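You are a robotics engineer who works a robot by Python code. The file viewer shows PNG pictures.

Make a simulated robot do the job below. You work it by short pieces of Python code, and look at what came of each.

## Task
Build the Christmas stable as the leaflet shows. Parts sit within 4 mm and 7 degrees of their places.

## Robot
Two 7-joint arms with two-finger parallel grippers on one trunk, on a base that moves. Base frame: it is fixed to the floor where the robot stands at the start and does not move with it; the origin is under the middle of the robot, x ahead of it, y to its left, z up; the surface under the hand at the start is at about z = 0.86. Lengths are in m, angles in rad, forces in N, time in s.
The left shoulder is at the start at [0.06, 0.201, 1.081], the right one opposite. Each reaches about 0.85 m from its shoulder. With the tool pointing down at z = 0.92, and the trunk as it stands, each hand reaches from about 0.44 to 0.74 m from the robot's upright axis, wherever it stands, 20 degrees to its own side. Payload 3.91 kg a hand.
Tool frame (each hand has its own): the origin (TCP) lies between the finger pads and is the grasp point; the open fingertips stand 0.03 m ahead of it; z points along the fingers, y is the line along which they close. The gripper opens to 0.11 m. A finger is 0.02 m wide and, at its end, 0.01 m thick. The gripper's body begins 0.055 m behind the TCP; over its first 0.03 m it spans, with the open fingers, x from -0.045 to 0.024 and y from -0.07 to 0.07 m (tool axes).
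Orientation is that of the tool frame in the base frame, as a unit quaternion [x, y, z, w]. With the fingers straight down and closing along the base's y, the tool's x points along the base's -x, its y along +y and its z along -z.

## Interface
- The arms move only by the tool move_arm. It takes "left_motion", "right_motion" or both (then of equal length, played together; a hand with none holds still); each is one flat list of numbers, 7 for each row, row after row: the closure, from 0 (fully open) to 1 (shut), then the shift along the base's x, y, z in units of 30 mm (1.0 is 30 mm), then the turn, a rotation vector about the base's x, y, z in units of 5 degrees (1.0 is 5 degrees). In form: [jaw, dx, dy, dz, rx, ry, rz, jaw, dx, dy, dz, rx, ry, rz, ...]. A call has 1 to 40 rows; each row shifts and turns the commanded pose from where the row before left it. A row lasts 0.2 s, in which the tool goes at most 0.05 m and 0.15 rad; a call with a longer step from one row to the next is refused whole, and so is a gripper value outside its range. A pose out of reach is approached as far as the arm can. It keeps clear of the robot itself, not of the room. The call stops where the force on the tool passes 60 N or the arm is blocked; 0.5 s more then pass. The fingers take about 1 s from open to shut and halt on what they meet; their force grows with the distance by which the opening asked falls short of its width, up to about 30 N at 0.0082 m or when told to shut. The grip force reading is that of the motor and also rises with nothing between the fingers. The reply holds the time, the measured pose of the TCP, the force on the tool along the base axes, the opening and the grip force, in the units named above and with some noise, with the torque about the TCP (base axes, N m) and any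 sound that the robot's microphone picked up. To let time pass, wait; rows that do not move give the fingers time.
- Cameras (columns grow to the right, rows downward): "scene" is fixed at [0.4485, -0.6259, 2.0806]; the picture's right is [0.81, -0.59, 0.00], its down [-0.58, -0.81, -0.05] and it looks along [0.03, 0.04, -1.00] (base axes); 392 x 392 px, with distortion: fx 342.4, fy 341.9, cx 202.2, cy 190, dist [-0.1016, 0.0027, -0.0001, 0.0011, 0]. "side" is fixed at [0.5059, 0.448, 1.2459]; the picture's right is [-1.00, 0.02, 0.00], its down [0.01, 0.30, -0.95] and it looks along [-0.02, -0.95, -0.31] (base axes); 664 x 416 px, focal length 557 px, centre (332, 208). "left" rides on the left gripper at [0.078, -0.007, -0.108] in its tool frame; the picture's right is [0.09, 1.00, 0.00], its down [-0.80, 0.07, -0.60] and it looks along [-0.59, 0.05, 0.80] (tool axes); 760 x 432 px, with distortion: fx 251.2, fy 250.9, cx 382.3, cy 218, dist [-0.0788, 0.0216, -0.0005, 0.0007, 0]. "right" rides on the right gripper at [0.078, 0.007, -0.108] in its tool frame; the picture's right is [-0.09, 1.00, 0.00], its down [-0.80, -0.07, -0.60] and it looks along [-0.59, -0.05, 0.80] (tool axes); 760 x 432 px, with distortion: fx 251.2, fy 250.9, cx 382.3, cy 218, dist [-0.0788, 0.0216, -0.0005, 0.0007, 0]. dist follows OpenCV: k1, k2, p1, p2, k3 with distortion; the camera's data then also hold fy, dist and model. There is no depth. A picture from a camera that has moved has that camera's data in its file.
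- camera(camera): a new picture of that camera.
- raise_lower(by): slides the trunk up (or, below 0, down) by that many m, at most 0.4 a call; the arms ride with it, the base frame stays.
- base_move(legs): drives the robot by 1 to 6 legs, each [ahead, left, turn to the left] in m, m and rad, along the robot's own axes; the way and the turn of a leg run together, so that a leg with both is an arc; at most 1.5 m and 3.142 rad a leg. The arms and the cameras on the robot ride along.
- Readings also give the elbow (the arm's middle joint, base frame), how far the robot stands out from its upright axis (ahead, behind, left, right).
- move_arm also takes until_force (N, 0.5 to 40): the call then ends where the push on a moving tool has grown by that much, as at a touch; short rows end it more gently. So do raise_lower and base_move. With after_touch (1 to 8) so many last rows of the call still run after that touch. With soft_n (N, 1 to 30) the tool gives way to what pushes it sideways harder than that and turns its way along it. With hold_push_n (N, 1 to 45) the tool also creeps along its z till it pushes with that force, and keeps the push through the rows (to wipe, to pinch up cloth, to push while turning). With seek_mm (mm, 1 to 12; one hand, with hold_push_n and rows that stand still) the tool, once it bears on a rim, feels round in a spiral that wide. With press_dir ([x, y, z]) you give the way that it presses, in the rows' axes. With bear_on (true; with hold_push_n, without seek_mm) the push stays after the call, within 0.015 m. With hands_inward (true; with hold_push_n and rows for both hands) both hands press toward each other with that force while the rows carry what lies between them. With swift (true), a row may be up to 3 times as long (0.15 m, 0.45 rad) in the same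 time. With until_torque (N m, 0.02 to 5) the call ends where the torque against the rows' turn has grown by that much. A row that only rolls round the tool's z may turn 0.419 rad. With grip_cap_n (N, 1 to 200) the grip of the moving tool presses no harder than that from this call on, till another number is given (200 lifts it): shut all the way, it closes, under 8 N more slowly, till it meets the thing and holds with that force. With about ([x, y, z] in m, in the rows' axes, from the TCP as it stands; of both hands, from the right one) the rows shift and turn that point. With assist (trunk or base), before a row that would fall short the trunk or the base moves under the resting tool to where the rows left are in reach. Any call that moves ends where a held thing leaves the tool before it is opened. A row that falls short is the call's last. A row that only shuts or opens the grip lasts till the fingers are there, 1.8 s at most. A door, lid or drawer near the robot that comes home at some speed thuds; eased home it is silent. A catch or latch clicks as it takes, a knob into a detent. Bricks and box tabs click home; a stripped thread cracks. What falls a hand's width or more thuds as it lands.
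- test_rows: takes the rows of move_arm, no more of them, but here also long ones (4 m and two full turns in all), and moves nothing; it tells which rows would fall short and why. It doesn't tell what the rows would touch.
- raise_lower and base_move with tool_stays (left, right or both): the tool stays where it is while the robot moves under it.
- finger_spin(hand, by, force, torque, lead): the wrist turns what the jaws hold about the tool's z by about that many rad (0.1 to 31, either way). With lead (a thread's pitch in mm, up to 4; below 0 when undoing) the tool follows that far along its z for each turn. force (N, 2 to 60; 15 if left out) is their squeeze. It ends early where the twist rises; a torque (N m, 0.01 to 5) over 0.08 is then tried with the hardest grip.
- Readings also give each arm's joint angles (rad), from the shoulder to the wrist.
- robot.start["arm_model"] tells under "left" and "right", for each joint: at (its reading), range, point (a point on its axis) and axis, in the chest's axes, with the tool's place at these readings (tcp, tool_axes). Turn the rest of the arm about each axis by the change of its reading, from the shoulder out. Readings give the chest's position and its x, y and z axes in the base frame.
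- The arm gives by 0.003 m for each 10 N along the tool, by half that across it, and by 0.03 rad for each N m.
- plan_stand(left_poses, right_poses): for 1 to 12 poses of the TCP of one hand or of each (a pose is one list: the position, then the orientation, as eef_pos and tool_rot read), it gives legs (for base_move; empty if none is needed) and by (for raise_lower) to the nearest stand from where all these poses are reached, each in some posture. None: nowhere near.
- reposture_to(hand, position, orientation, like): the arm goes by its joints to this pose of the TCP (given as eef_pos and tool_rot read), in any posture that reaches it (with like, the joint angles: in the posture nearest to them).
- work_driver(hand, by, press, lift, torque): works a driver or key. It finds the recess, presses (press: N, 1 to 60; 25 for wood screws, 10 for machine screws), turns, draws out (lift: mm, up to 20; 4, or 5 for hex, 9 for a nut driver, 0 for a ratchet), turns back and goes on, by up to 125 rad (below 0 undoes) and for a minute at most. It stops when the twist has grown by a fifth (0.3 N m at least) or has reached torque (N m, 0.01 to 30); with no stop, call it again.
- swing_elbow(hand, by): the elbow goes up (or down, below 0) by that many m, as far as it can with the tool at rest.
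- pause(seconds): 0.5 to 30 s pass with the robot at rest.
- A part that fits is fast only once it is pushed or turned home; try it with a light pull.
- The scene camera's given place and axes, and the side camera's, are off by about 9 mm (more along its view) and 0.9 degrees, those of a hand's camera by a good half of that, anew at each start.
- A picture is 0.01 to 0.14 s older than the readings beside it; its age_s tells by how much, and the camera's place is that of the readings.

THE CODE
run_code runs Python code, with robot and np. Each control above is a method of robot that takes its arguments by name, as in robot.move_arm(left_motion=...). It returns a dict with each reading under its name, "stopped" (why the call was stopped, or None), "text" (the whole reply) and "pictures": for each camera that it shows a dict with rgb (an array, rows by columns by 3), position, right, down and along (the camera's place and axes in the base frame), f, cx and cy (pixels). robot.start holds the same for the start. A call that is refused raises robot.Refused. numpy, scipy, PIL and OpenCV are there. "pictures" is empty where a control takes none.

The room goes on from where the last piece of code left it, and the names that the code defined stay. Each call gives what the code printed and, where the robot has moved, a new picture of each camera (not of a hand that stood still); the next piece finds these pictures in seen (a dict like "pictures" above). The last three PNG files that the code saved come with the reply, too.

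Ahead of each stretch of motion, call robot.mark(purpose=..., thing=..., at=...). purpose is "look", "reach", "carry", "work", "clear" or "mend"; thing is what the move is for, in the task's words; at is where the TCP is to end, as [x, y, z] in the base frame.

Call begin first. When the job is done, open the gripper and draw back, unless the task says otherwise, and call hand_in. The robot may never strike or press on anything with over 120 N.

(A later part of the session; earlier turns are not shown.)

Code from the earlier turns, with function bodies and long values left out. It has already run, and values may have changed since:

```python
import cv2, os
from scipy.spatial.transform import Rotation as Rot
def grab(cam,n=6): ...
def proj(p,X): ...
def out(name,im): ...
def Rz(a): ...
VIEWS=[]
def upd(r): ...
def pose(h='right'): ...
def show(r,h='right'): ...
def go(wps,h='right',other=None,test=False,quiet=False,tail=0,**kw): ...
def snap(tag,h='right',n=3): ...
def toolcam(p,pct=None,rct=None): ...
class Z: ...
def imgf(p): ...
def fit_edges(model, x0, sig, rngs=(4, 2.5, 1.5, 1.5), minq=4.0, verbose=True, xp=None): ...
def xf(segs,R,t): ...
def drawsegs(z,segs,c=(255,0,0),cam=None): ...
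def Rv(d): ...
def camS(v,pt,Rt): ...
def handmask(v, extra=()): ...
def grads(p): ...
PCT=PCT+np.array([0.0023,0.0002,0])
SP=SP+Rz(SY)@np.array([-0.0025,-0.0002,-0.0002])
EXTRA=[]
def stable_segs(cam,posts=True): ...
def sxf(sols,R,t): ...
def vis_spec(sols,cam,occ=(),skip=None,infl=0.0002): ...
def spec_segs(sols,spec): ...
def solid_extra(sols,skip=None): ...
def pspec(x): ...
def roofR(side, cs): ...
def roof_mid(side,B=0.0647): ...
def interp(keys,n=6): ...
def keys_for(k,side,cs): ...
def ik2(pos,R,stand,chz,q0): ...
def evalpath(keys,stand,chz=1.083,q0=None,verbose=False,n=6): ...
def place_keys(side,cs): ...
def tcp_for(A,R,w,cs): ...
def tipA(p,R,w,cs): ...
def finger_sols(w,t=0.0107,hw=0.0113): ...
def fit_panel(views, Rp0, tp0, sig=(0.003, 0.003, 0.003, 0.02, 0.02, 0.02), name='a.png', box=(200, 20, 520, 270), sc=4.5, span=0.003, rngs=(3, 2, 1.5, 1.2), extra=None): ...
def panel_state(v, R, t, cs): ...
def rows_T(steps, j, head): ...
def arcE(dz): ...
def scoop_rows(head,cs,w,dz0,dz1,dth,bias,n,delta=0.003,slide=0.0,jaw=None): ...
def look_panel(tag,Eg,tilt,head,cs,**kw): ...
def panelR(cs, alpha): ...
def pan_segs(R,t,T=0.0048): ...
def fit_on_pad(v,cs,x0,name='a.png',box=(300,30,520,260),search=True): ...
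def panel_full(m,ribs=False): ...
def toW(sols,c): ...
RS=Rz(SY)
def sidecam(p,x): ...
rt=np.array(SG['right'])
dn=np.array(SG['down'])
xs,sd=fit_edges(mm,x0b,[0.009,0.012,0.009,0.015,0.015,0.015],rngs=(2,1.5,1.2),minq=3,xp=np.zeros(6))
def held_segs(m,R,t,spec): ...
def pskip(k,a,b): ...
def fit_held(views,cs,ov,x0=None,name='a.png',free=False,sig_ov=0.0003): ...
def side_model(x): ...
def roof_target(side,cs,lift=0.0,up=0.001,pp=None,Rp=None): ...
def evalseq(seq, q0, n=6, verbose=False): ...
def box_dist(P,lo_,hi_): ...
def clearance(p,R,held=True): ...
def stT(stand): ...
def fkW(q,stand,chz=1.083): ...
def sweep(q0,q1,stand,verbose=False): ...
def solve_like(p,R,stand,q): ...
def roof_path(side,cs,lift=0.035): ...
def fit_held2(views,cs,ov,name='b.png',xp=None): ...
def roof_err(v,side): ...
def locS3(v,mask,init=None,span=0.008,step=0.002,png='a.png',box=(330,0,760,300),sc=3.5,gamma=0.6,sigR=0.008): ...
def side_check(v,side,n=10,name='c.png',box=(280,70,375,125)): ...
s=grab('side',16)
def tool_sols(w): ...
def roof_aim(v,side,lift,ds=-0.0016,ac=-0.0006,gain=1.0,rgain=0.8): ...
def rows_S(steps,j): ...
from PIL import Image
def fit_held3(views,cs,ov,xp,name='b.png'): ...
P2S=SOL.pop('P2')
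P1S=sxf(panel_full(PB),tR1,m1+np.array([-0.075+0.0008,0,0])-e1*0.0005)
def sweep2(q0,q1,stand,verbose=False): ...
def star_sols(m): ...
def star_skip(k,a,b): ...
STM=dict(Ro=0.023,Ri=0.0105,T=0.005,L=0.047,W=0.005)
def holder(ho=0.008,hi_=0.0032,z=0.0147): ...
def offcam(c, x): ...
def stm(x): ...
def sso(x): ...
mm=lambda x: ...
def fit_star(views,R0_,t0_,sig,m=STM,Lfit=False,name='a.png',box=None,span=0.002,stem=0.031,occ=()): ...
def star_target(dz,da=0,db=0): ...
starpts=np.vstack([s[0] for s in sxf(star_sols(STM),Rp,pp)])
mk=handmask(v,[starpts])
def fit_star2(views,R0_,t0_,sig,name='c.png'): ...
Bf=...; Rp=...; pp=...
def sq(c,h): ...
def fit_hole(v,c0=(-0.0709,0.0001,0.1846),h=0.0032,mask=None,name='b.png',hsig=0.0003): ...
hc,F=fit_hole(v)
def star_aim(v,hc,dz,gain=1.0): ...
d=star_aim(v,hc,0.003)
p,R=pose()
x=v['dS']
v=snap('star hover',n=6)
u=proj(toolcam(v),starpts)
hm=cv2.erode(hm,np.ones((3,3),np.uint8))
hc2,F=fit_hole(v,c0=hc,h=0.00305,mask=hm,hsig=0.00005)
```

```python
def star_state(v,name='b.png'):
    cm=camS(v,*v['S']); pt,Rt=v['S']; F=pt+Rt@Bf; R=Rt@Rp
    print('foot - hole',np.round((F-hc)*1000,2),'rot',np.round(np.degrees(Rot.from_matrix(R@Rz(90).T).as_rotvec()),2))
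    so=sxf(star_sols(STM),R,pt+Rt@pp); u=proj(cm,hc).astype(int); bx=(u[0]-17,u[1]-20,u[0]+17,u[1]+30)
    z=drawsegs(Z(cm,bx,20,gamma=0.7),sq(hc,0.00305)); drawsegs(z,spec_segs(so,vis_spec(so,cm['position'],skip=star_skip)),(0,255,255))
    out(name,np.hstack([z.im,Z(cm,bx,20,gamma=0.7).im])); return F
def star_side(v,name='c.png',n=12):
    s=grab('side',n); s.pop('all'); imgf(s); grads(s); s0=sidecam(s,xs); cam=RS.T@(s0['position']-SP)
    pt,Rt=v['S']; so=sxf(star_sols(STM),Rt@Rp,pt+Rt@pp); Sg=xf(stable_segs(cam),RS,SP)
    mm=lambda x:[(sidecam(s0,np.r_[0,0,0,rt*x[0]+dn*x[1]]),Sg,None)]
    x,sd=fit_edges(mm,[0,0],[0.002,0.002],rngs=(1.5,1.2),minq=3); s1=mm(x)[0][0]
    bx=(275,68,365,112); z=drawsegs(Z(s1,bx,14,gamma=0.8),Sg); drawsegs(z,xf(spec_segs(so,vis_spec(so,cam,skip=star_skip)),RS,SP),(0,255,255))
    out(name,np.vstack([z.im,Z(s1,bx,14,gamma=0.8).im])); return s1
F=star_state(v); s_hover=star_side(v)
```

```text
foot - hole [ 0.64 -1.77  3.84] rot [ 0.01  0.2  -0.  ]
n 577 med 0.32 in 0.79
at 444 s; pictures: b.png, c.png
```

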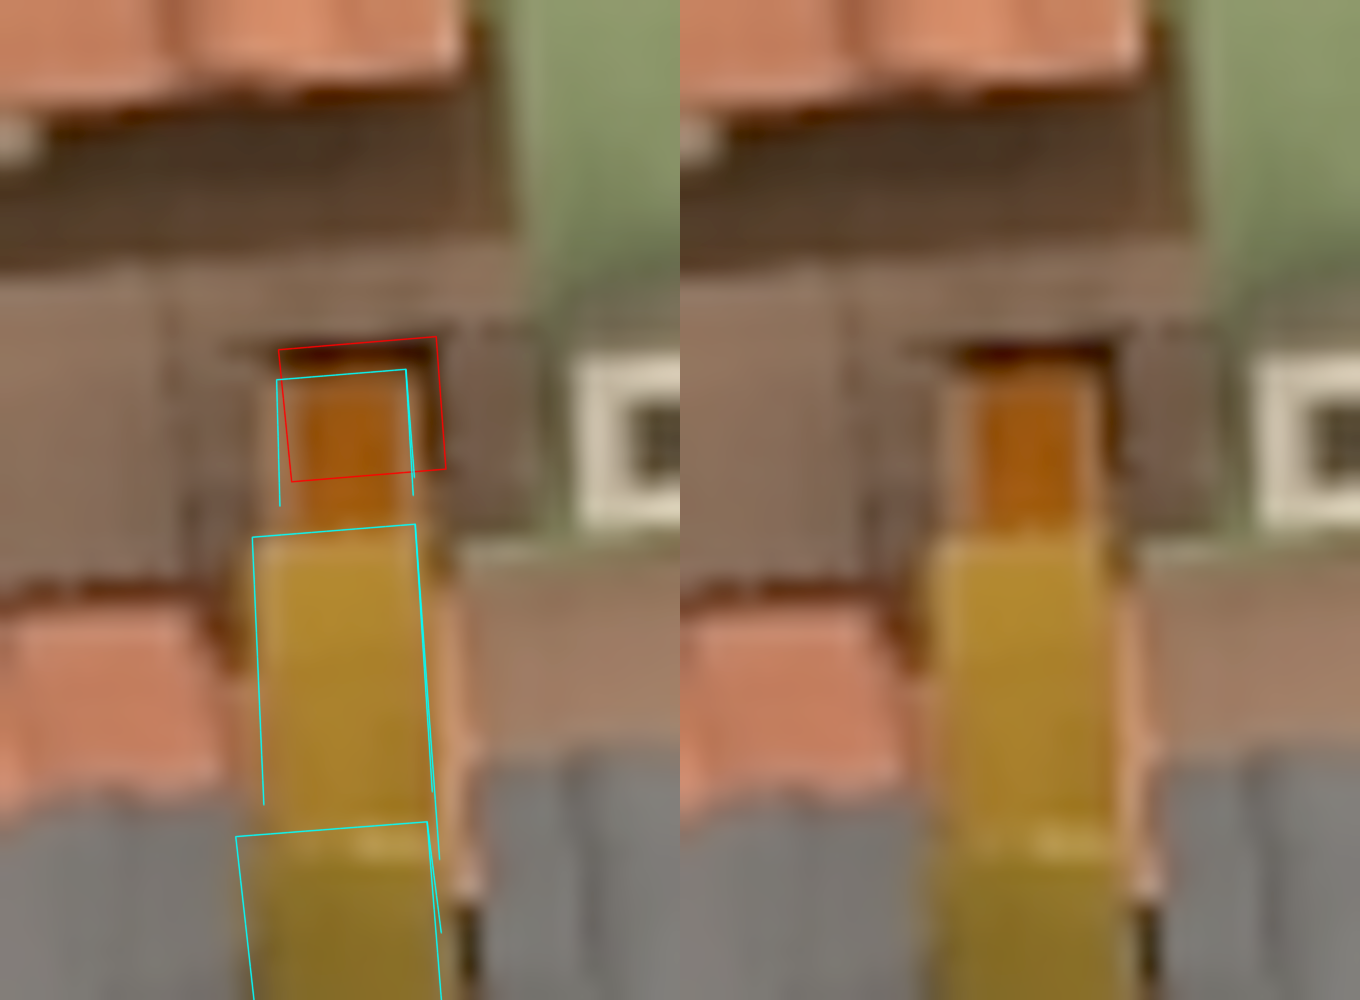

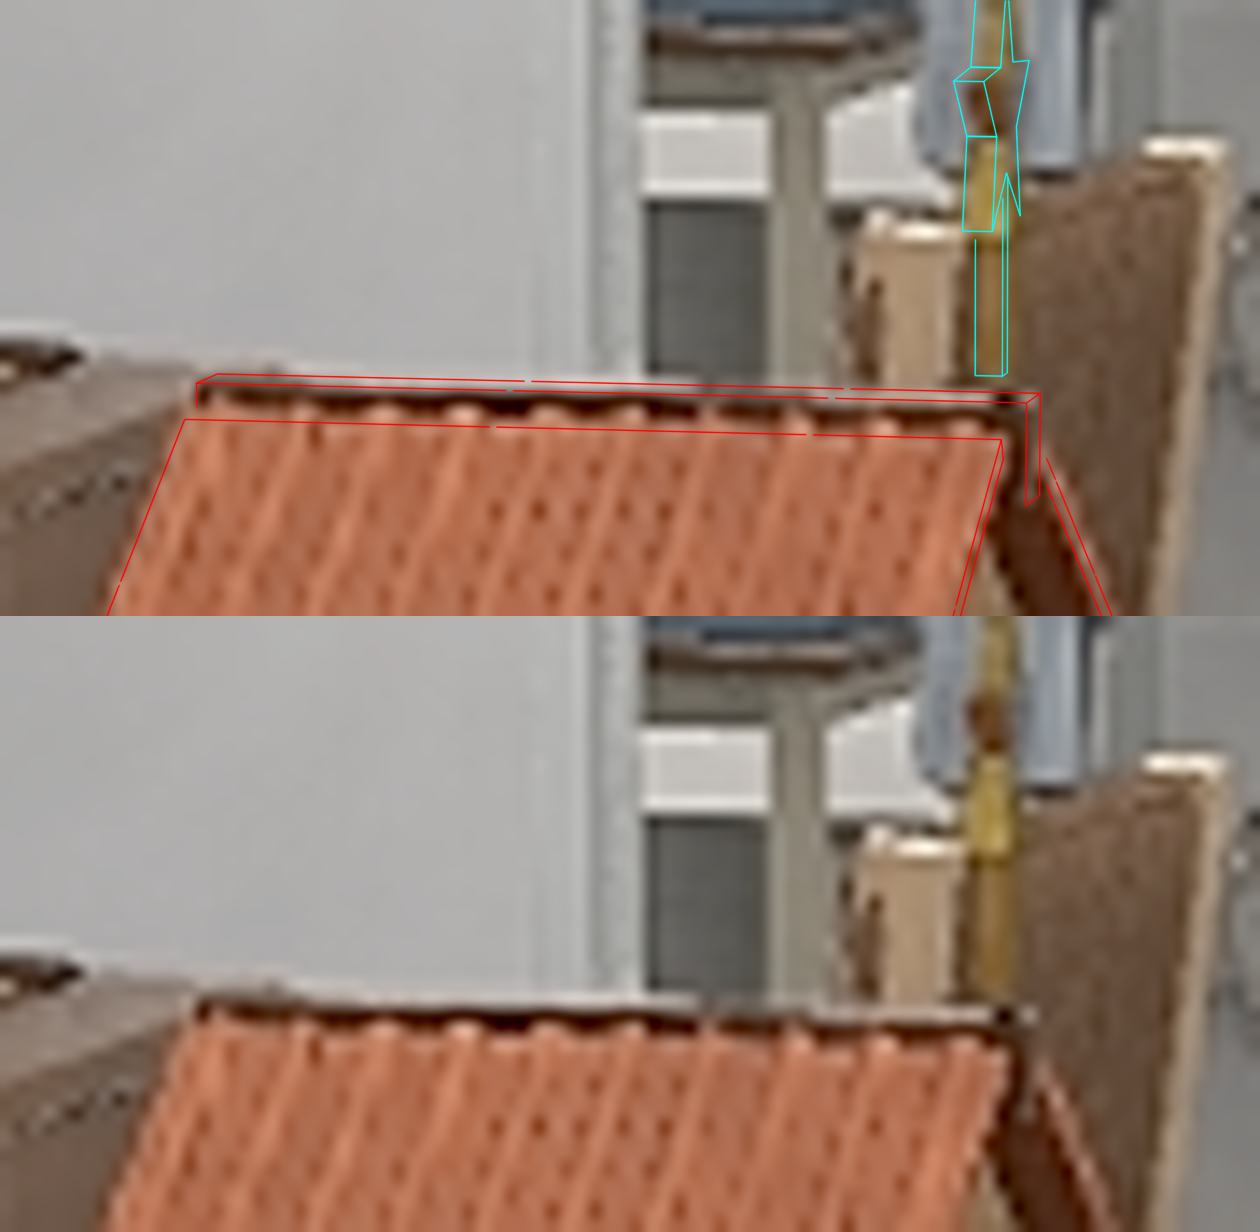

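```python
d=star_aim(v,hc,0.0025,gain=0.85); print(d)
r=upd(robot.move_arm(right_motion=rows_S([d*0.6,d*0.4,[0,0,0]],1.0))); show(r)
x=v['dS']; v=snap('star hover2',n=6)
locS3(v,mk,init=x,span=0.002,step=0.001,png=None)
F=star_state(v)
```

```text
[-0.0005  0.0015 -0.0013]
right t 445.1 stop None pos [ 0.4426 -0.9662  1.1409] yaw 77.27 tilt [11.38 -2.66] F [-0.6, 1.0, 0.0] T [0.04, 0.03, 0.02] w 0.0058 g 30.0
   >> right joints allow a turn about the tool's z of: [5.585, -1.222]
view 134 star hover2 cam in tool [ 0.078   0.0067 -0.1098]
coarse [ 0.3 -0.5 -0.4 -0.   7.1 -1.7]
n 608 med 0.18 in 0.93
tool in S [-70.53  -6.12 255.86] corr [ 0.1 -0.7 -0.2] [-0.01  0.38 -0.06] sd [0.08 0.1  0.08]
foot - hole [-0.08 -0.6   3.11] rot [-0.01  0.21 -0.04]
at 445 s; pictures: scene, side, b.png
```

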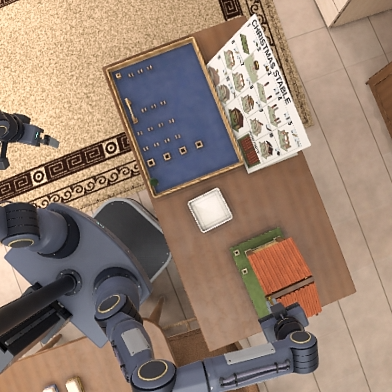

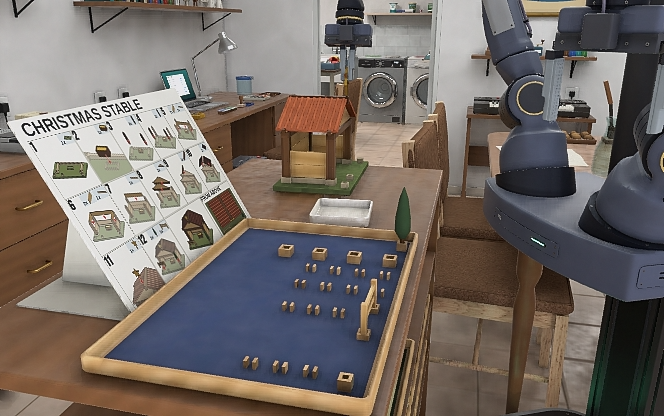

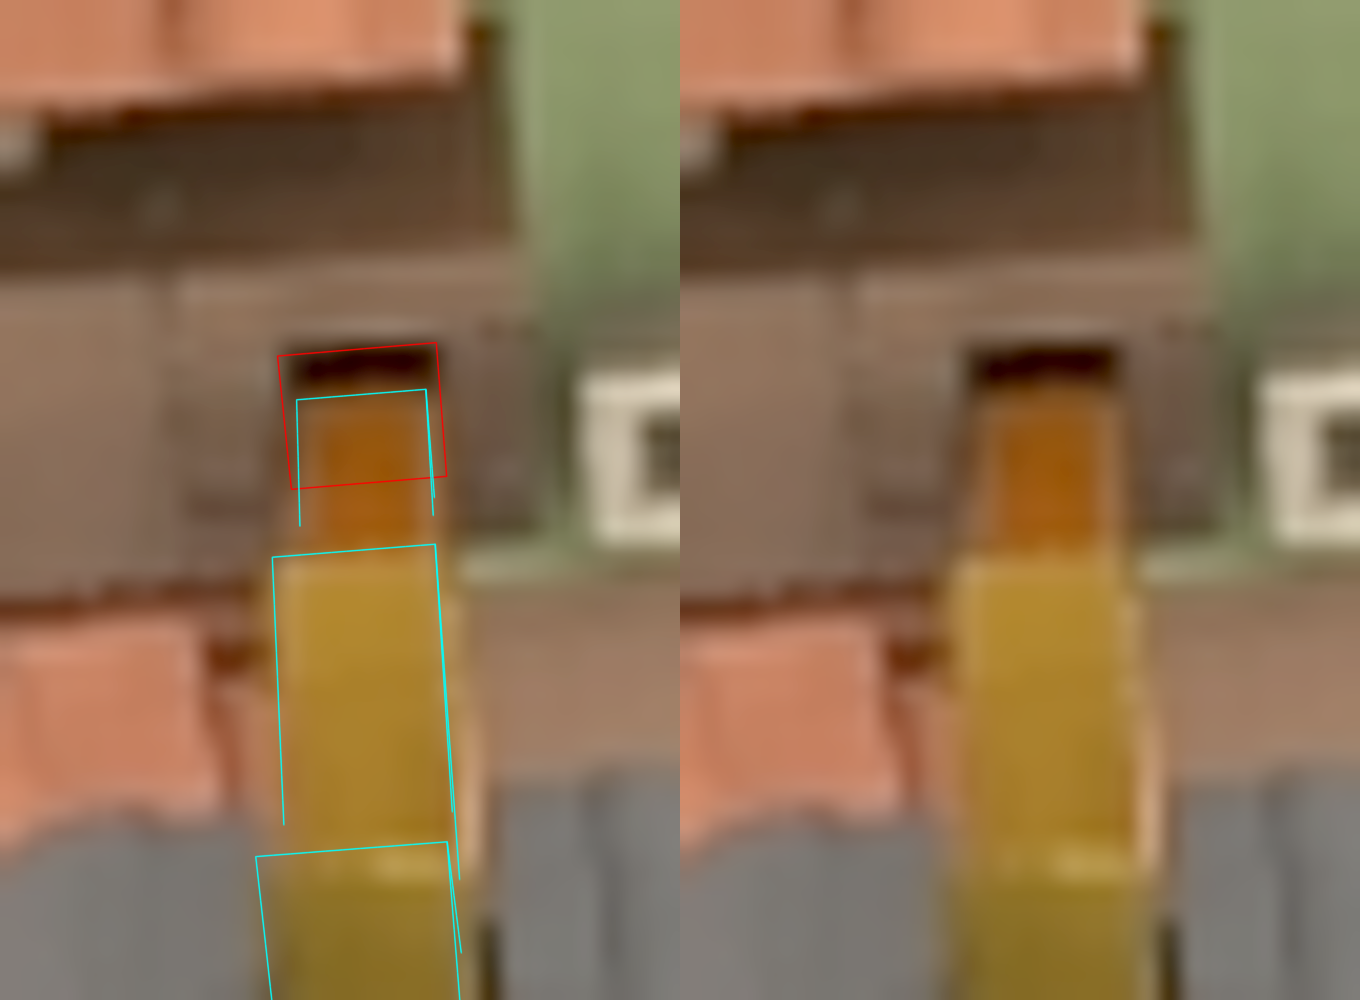

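```python
d=np.array([0,0.0005,-0.0022])
r=upd(robot.move_arm(right_motion=rows_S([d*[1,1,0.4],d*[0,0,0.6],[0,0,0]],1.0))); show(r)
x=v['dS']; v=snap('star mouth',n=6)
locS3(v,mk,init=x,span=0.002,step=0.001,png=None)
F=star_state(v)
```

```text
right t 445.7 stop None pos [ 0.4427 -0.9662  1.1388] yaw 77.27 tilt [11.38 -2.66] F [-0.3, -0.8, -1.2] T [0.01, 0.01, 0.0] w 0.0058 g 30.1
   >> right joints allow a turn about the tool's z of: [5.585, -1.222]
view 135 star mouth cam in tool [ 0.0774  0.0078 -0.1093]
coarse [ 0.7 -0.  -0.2 -0.1  6.6 -1. ]
n 599 med 0.17 in 0.94
tool in S [-70.25  -5.15 253.66] corr [ 0.8 -0.1 -0.1] [-0.05  0.36  0.04] sd [0.08 0.1  0.08]
foot - hole [0.2  0.38 0.91] rot [-0.    0.21  0.02]
at 446 s; pictures: scene, side, b.png
```

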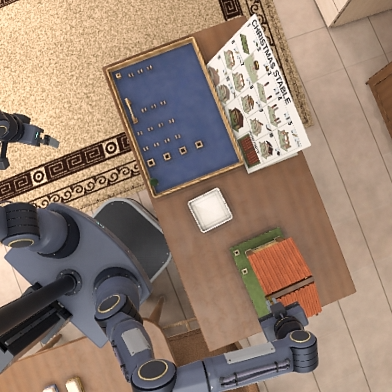

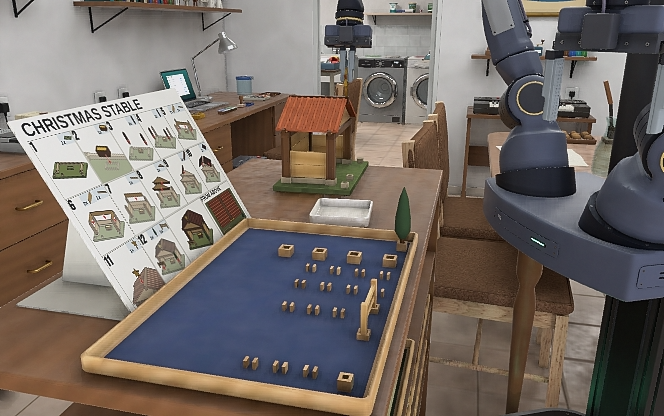

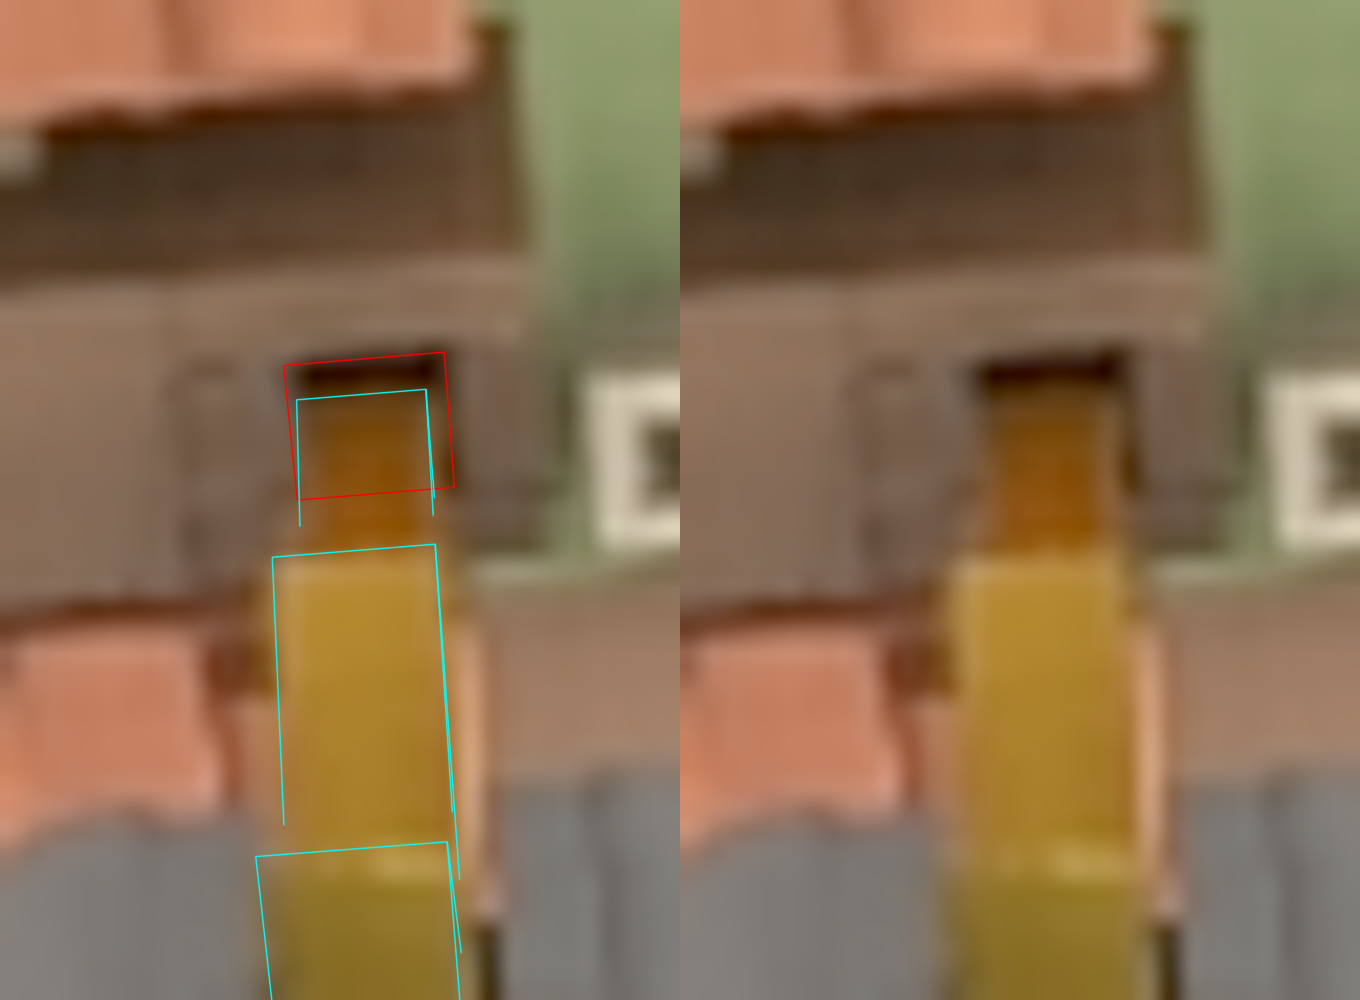

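```python
r=upd(robot.move_arm(right_motion=rows_S([[-0.00015,-0.0003,-0.0003],[0,0,-0.0007],[0,0,-0.0009],[0,0,0]],1.0))); show(r)
x=v['dS']; v=snap('star in1',n=6)
locS3(v,mk,init=x,span=0.002,step=0.001,box=(180,0,430,215),sc=5.5)
F=star_state(v); s1=star_side(v)
```

```text
right t 446.6 stop None pos [ 0.4413 -0.9666  1.1369] yaw 77.27 tilt [11.38 -2.66] F [0.0, -0.8, 0.7] T [-0.02, 0.0, -0.01] w 0.0058 g 30.0
   >> right joints allow a turn about the tool's z of: [5.585, -1.222]
view 136 star in1 cam in tool [ 0.0774  0.0062 -0.1097]
coarse [ 0.8  0.5 -0.1 -0.8  6.3  0.7]
n 598 med 0.19 in 0.92
tool in S [-70.59  -5.59 252.04] corr [ 0.9  0.2 -0. ] [ 0.05  0.4  -0.02] sd [0.08 0.1  0.08]
foot - hole [-0.15  0.02 -0.7 ] rot [0.06 0.21 0.  ]
n 583 med 0.33 in 0.78
at 447 s; pictures: scene, side, a.png, b.png, c.png
```

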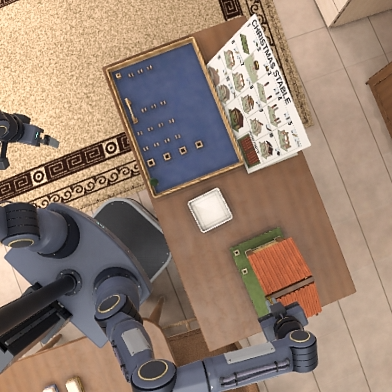

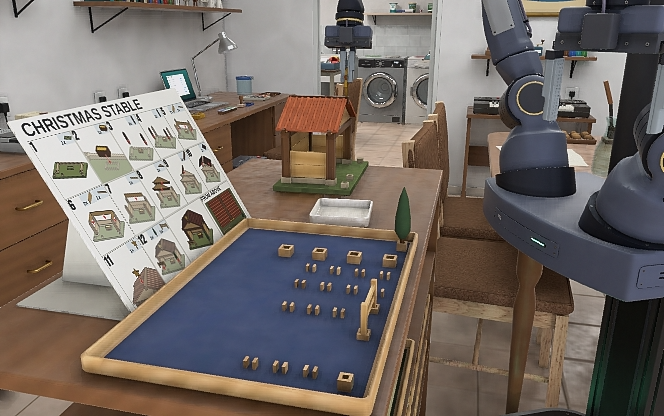

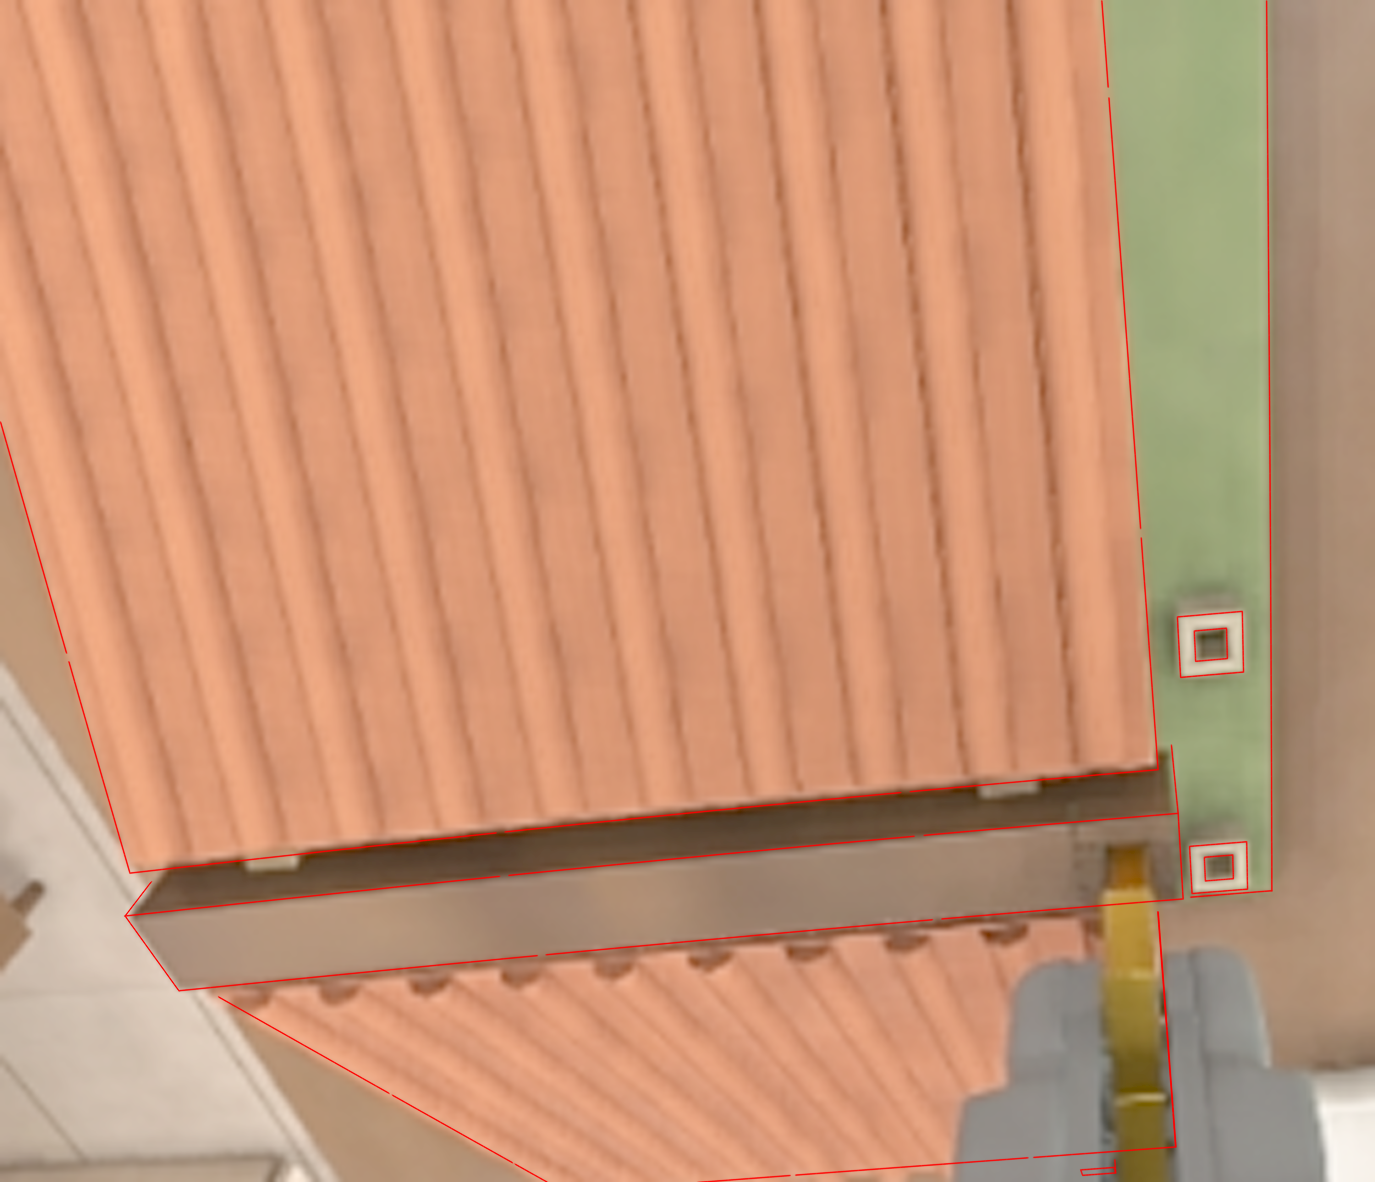

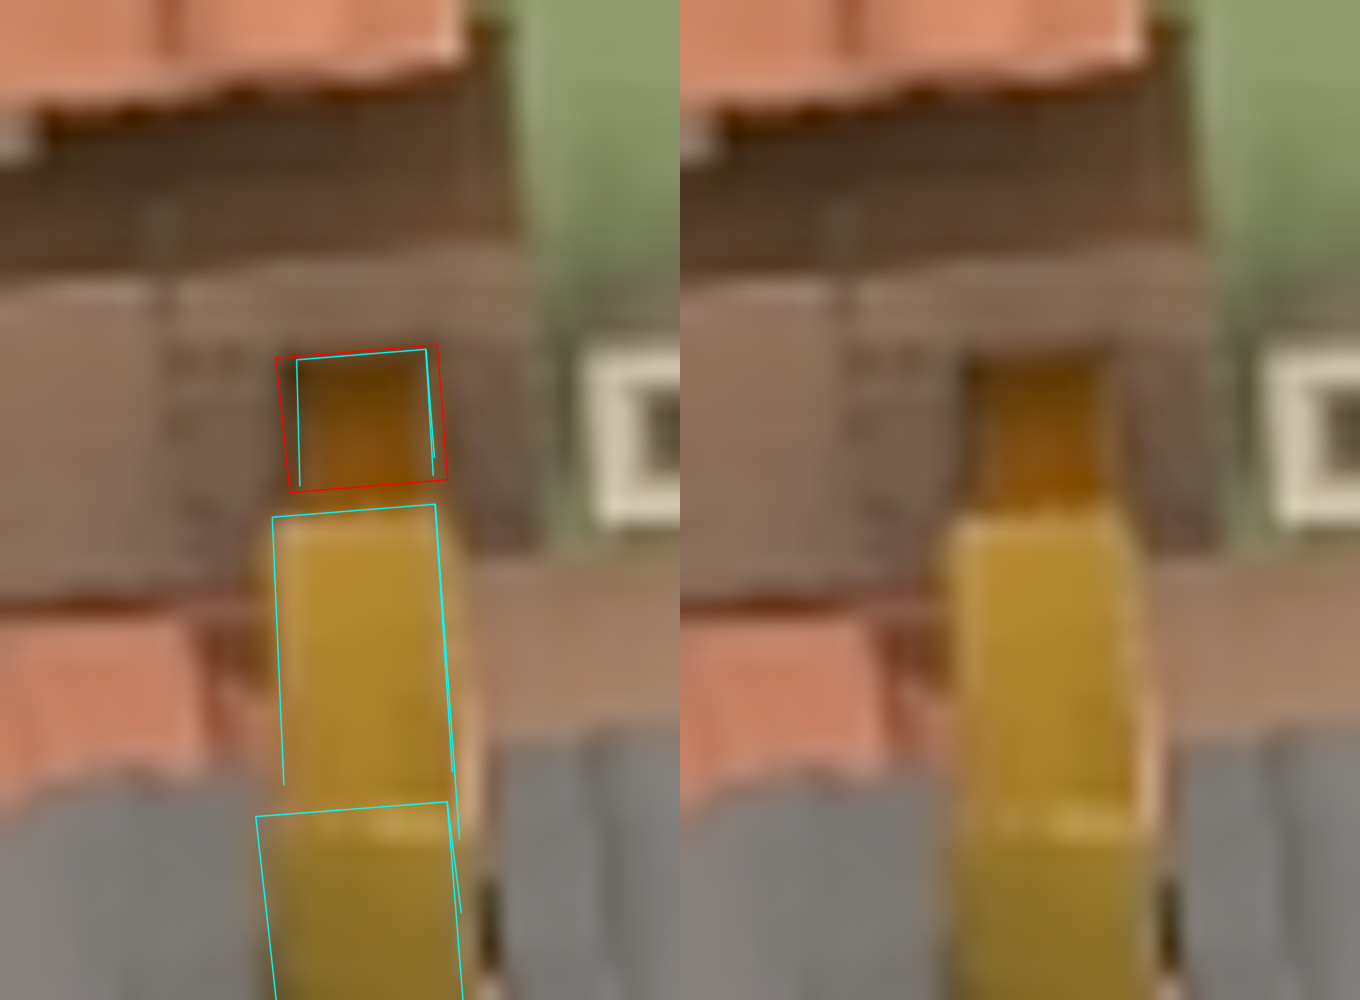

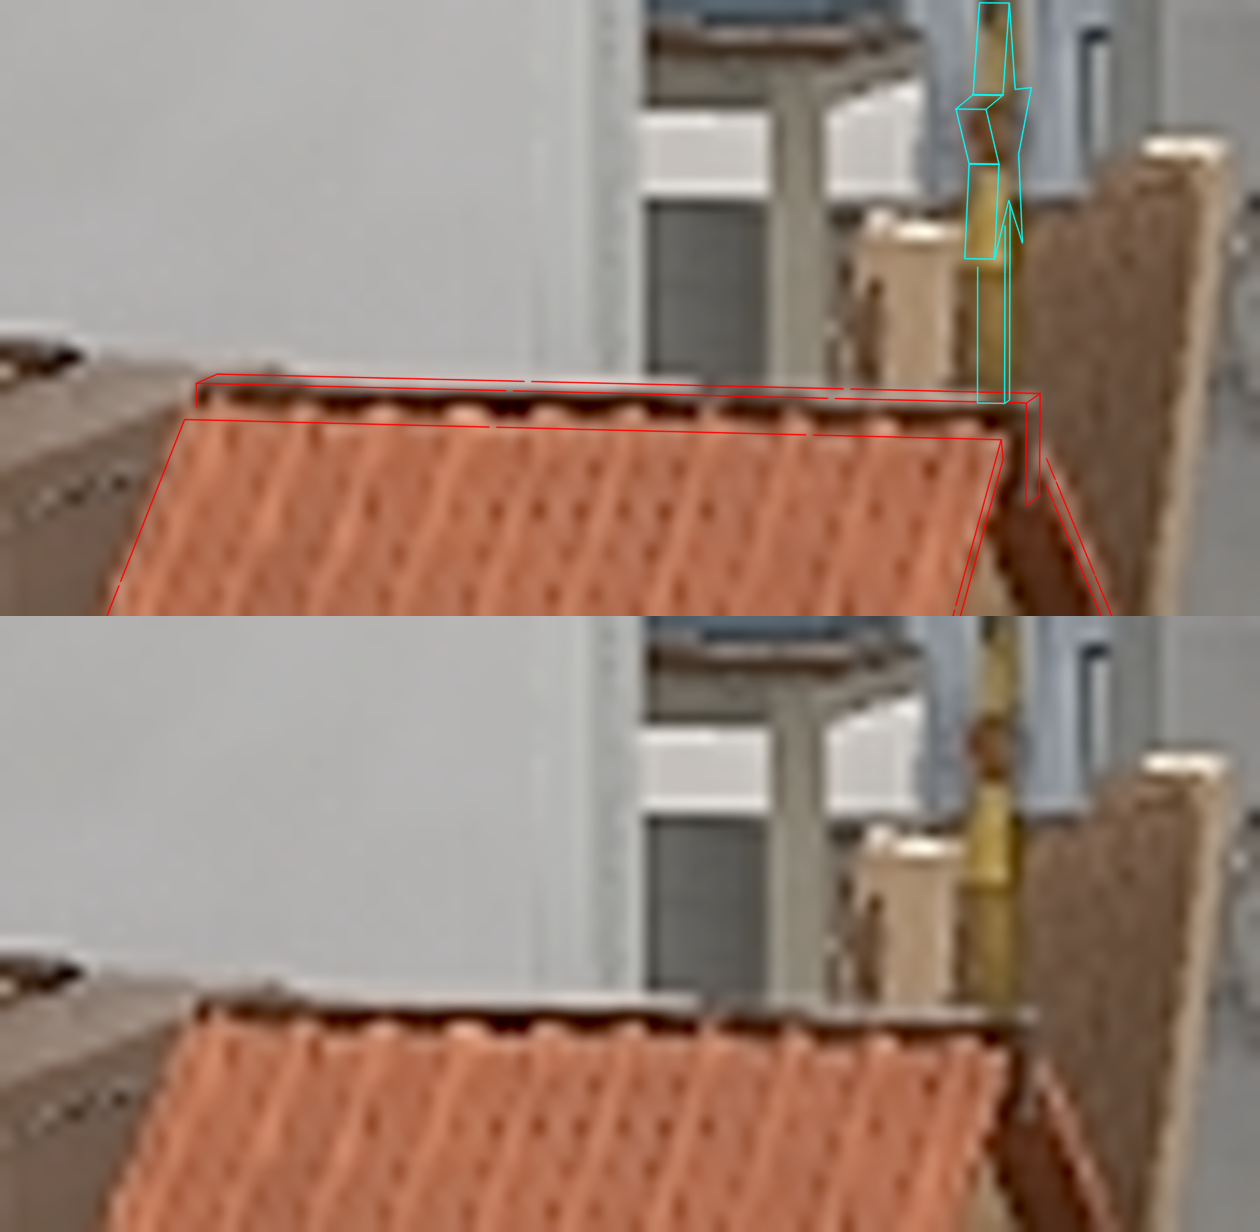

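```python
ref=grab('side',8)['rgb'].astype(float)
def ridge_moved():
    s=grab('side',8)['rgb'].astype(float); a=s[88:99,288:310].mean(2); b=ref[88:99,288:310].mean(2); b=b*a.mean()/b.mean(); dd=np.abs(a-b).mean(); print('ridge diff %.2f'%dd); return dd
print(ridge_moved())
r=upd(robot.move_arm(right_motion=rows_S([[0,0,-0.0008],[0,0,-0.0009]],1.0))); show(r)
if ridge_moved()<3:
    r=upd(robot.move_arm(right_motion=rows_S([[0,0,-0.001]]+[[0,0,-0.0014]]*3+[[0,0,-0.001]],1.0),until_force=3.2)); show(r); ridge_moved()
x=v['dS']; v=snap('star in2',n=6)
locS3(v,mk,init=x,span=0.002,step=0.001,box=(180,0,430,215),sc=5.5)
F=star_state(v); s1=star_side(v)
```

```text
ridge diff 0.30
0.297842614945033
right t 447.2 stop None pos [ 0.4434 -0.9664  1.1356] yaw 77.27 tilt [11.38 -2.66] F [0.4, -0.4, 0.2] T [-0.02, -0.03, 0.02] w 0.0058 g 30.3
   >> right joints allow a turn about the tool's z of: [5.585, -1.222]
ridge diff 0.88
right t 448.4 stop None pos [ 0.4425 -0.9652  1.129 ] yaw 77.27 tilt [11.38 -2.66] F [0.5, -0.8, 0.5] T [-0.02, 0.01, -0.01] w 0.0058 g 30.9
   >> right joints allow a turn about the tool's z of: [5.585, -1.222]
ridge diff 1.70
view 137 star in2 cam in tool [ 0.0784  0.0059 -0.1084]
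coarse [ 0.3 -0.8  0.6  0.9  6.9 -0.3]
n 602 med 0.21 in 0.91
tool in S [-70.66  -5.26 243.95] corr [-0.  -0.7  0.5] [-0.05  0.31 -0.1 ] sd [0.08 0.1  0.07]
foot - hole [-0.21  0.21 -8.8 ] rot [-0.05  0.21 -0.06]
n 585 med 0.33 in 0.78
at 448 s; pictures: scene, right, side, a.png, b.png, c.png
```

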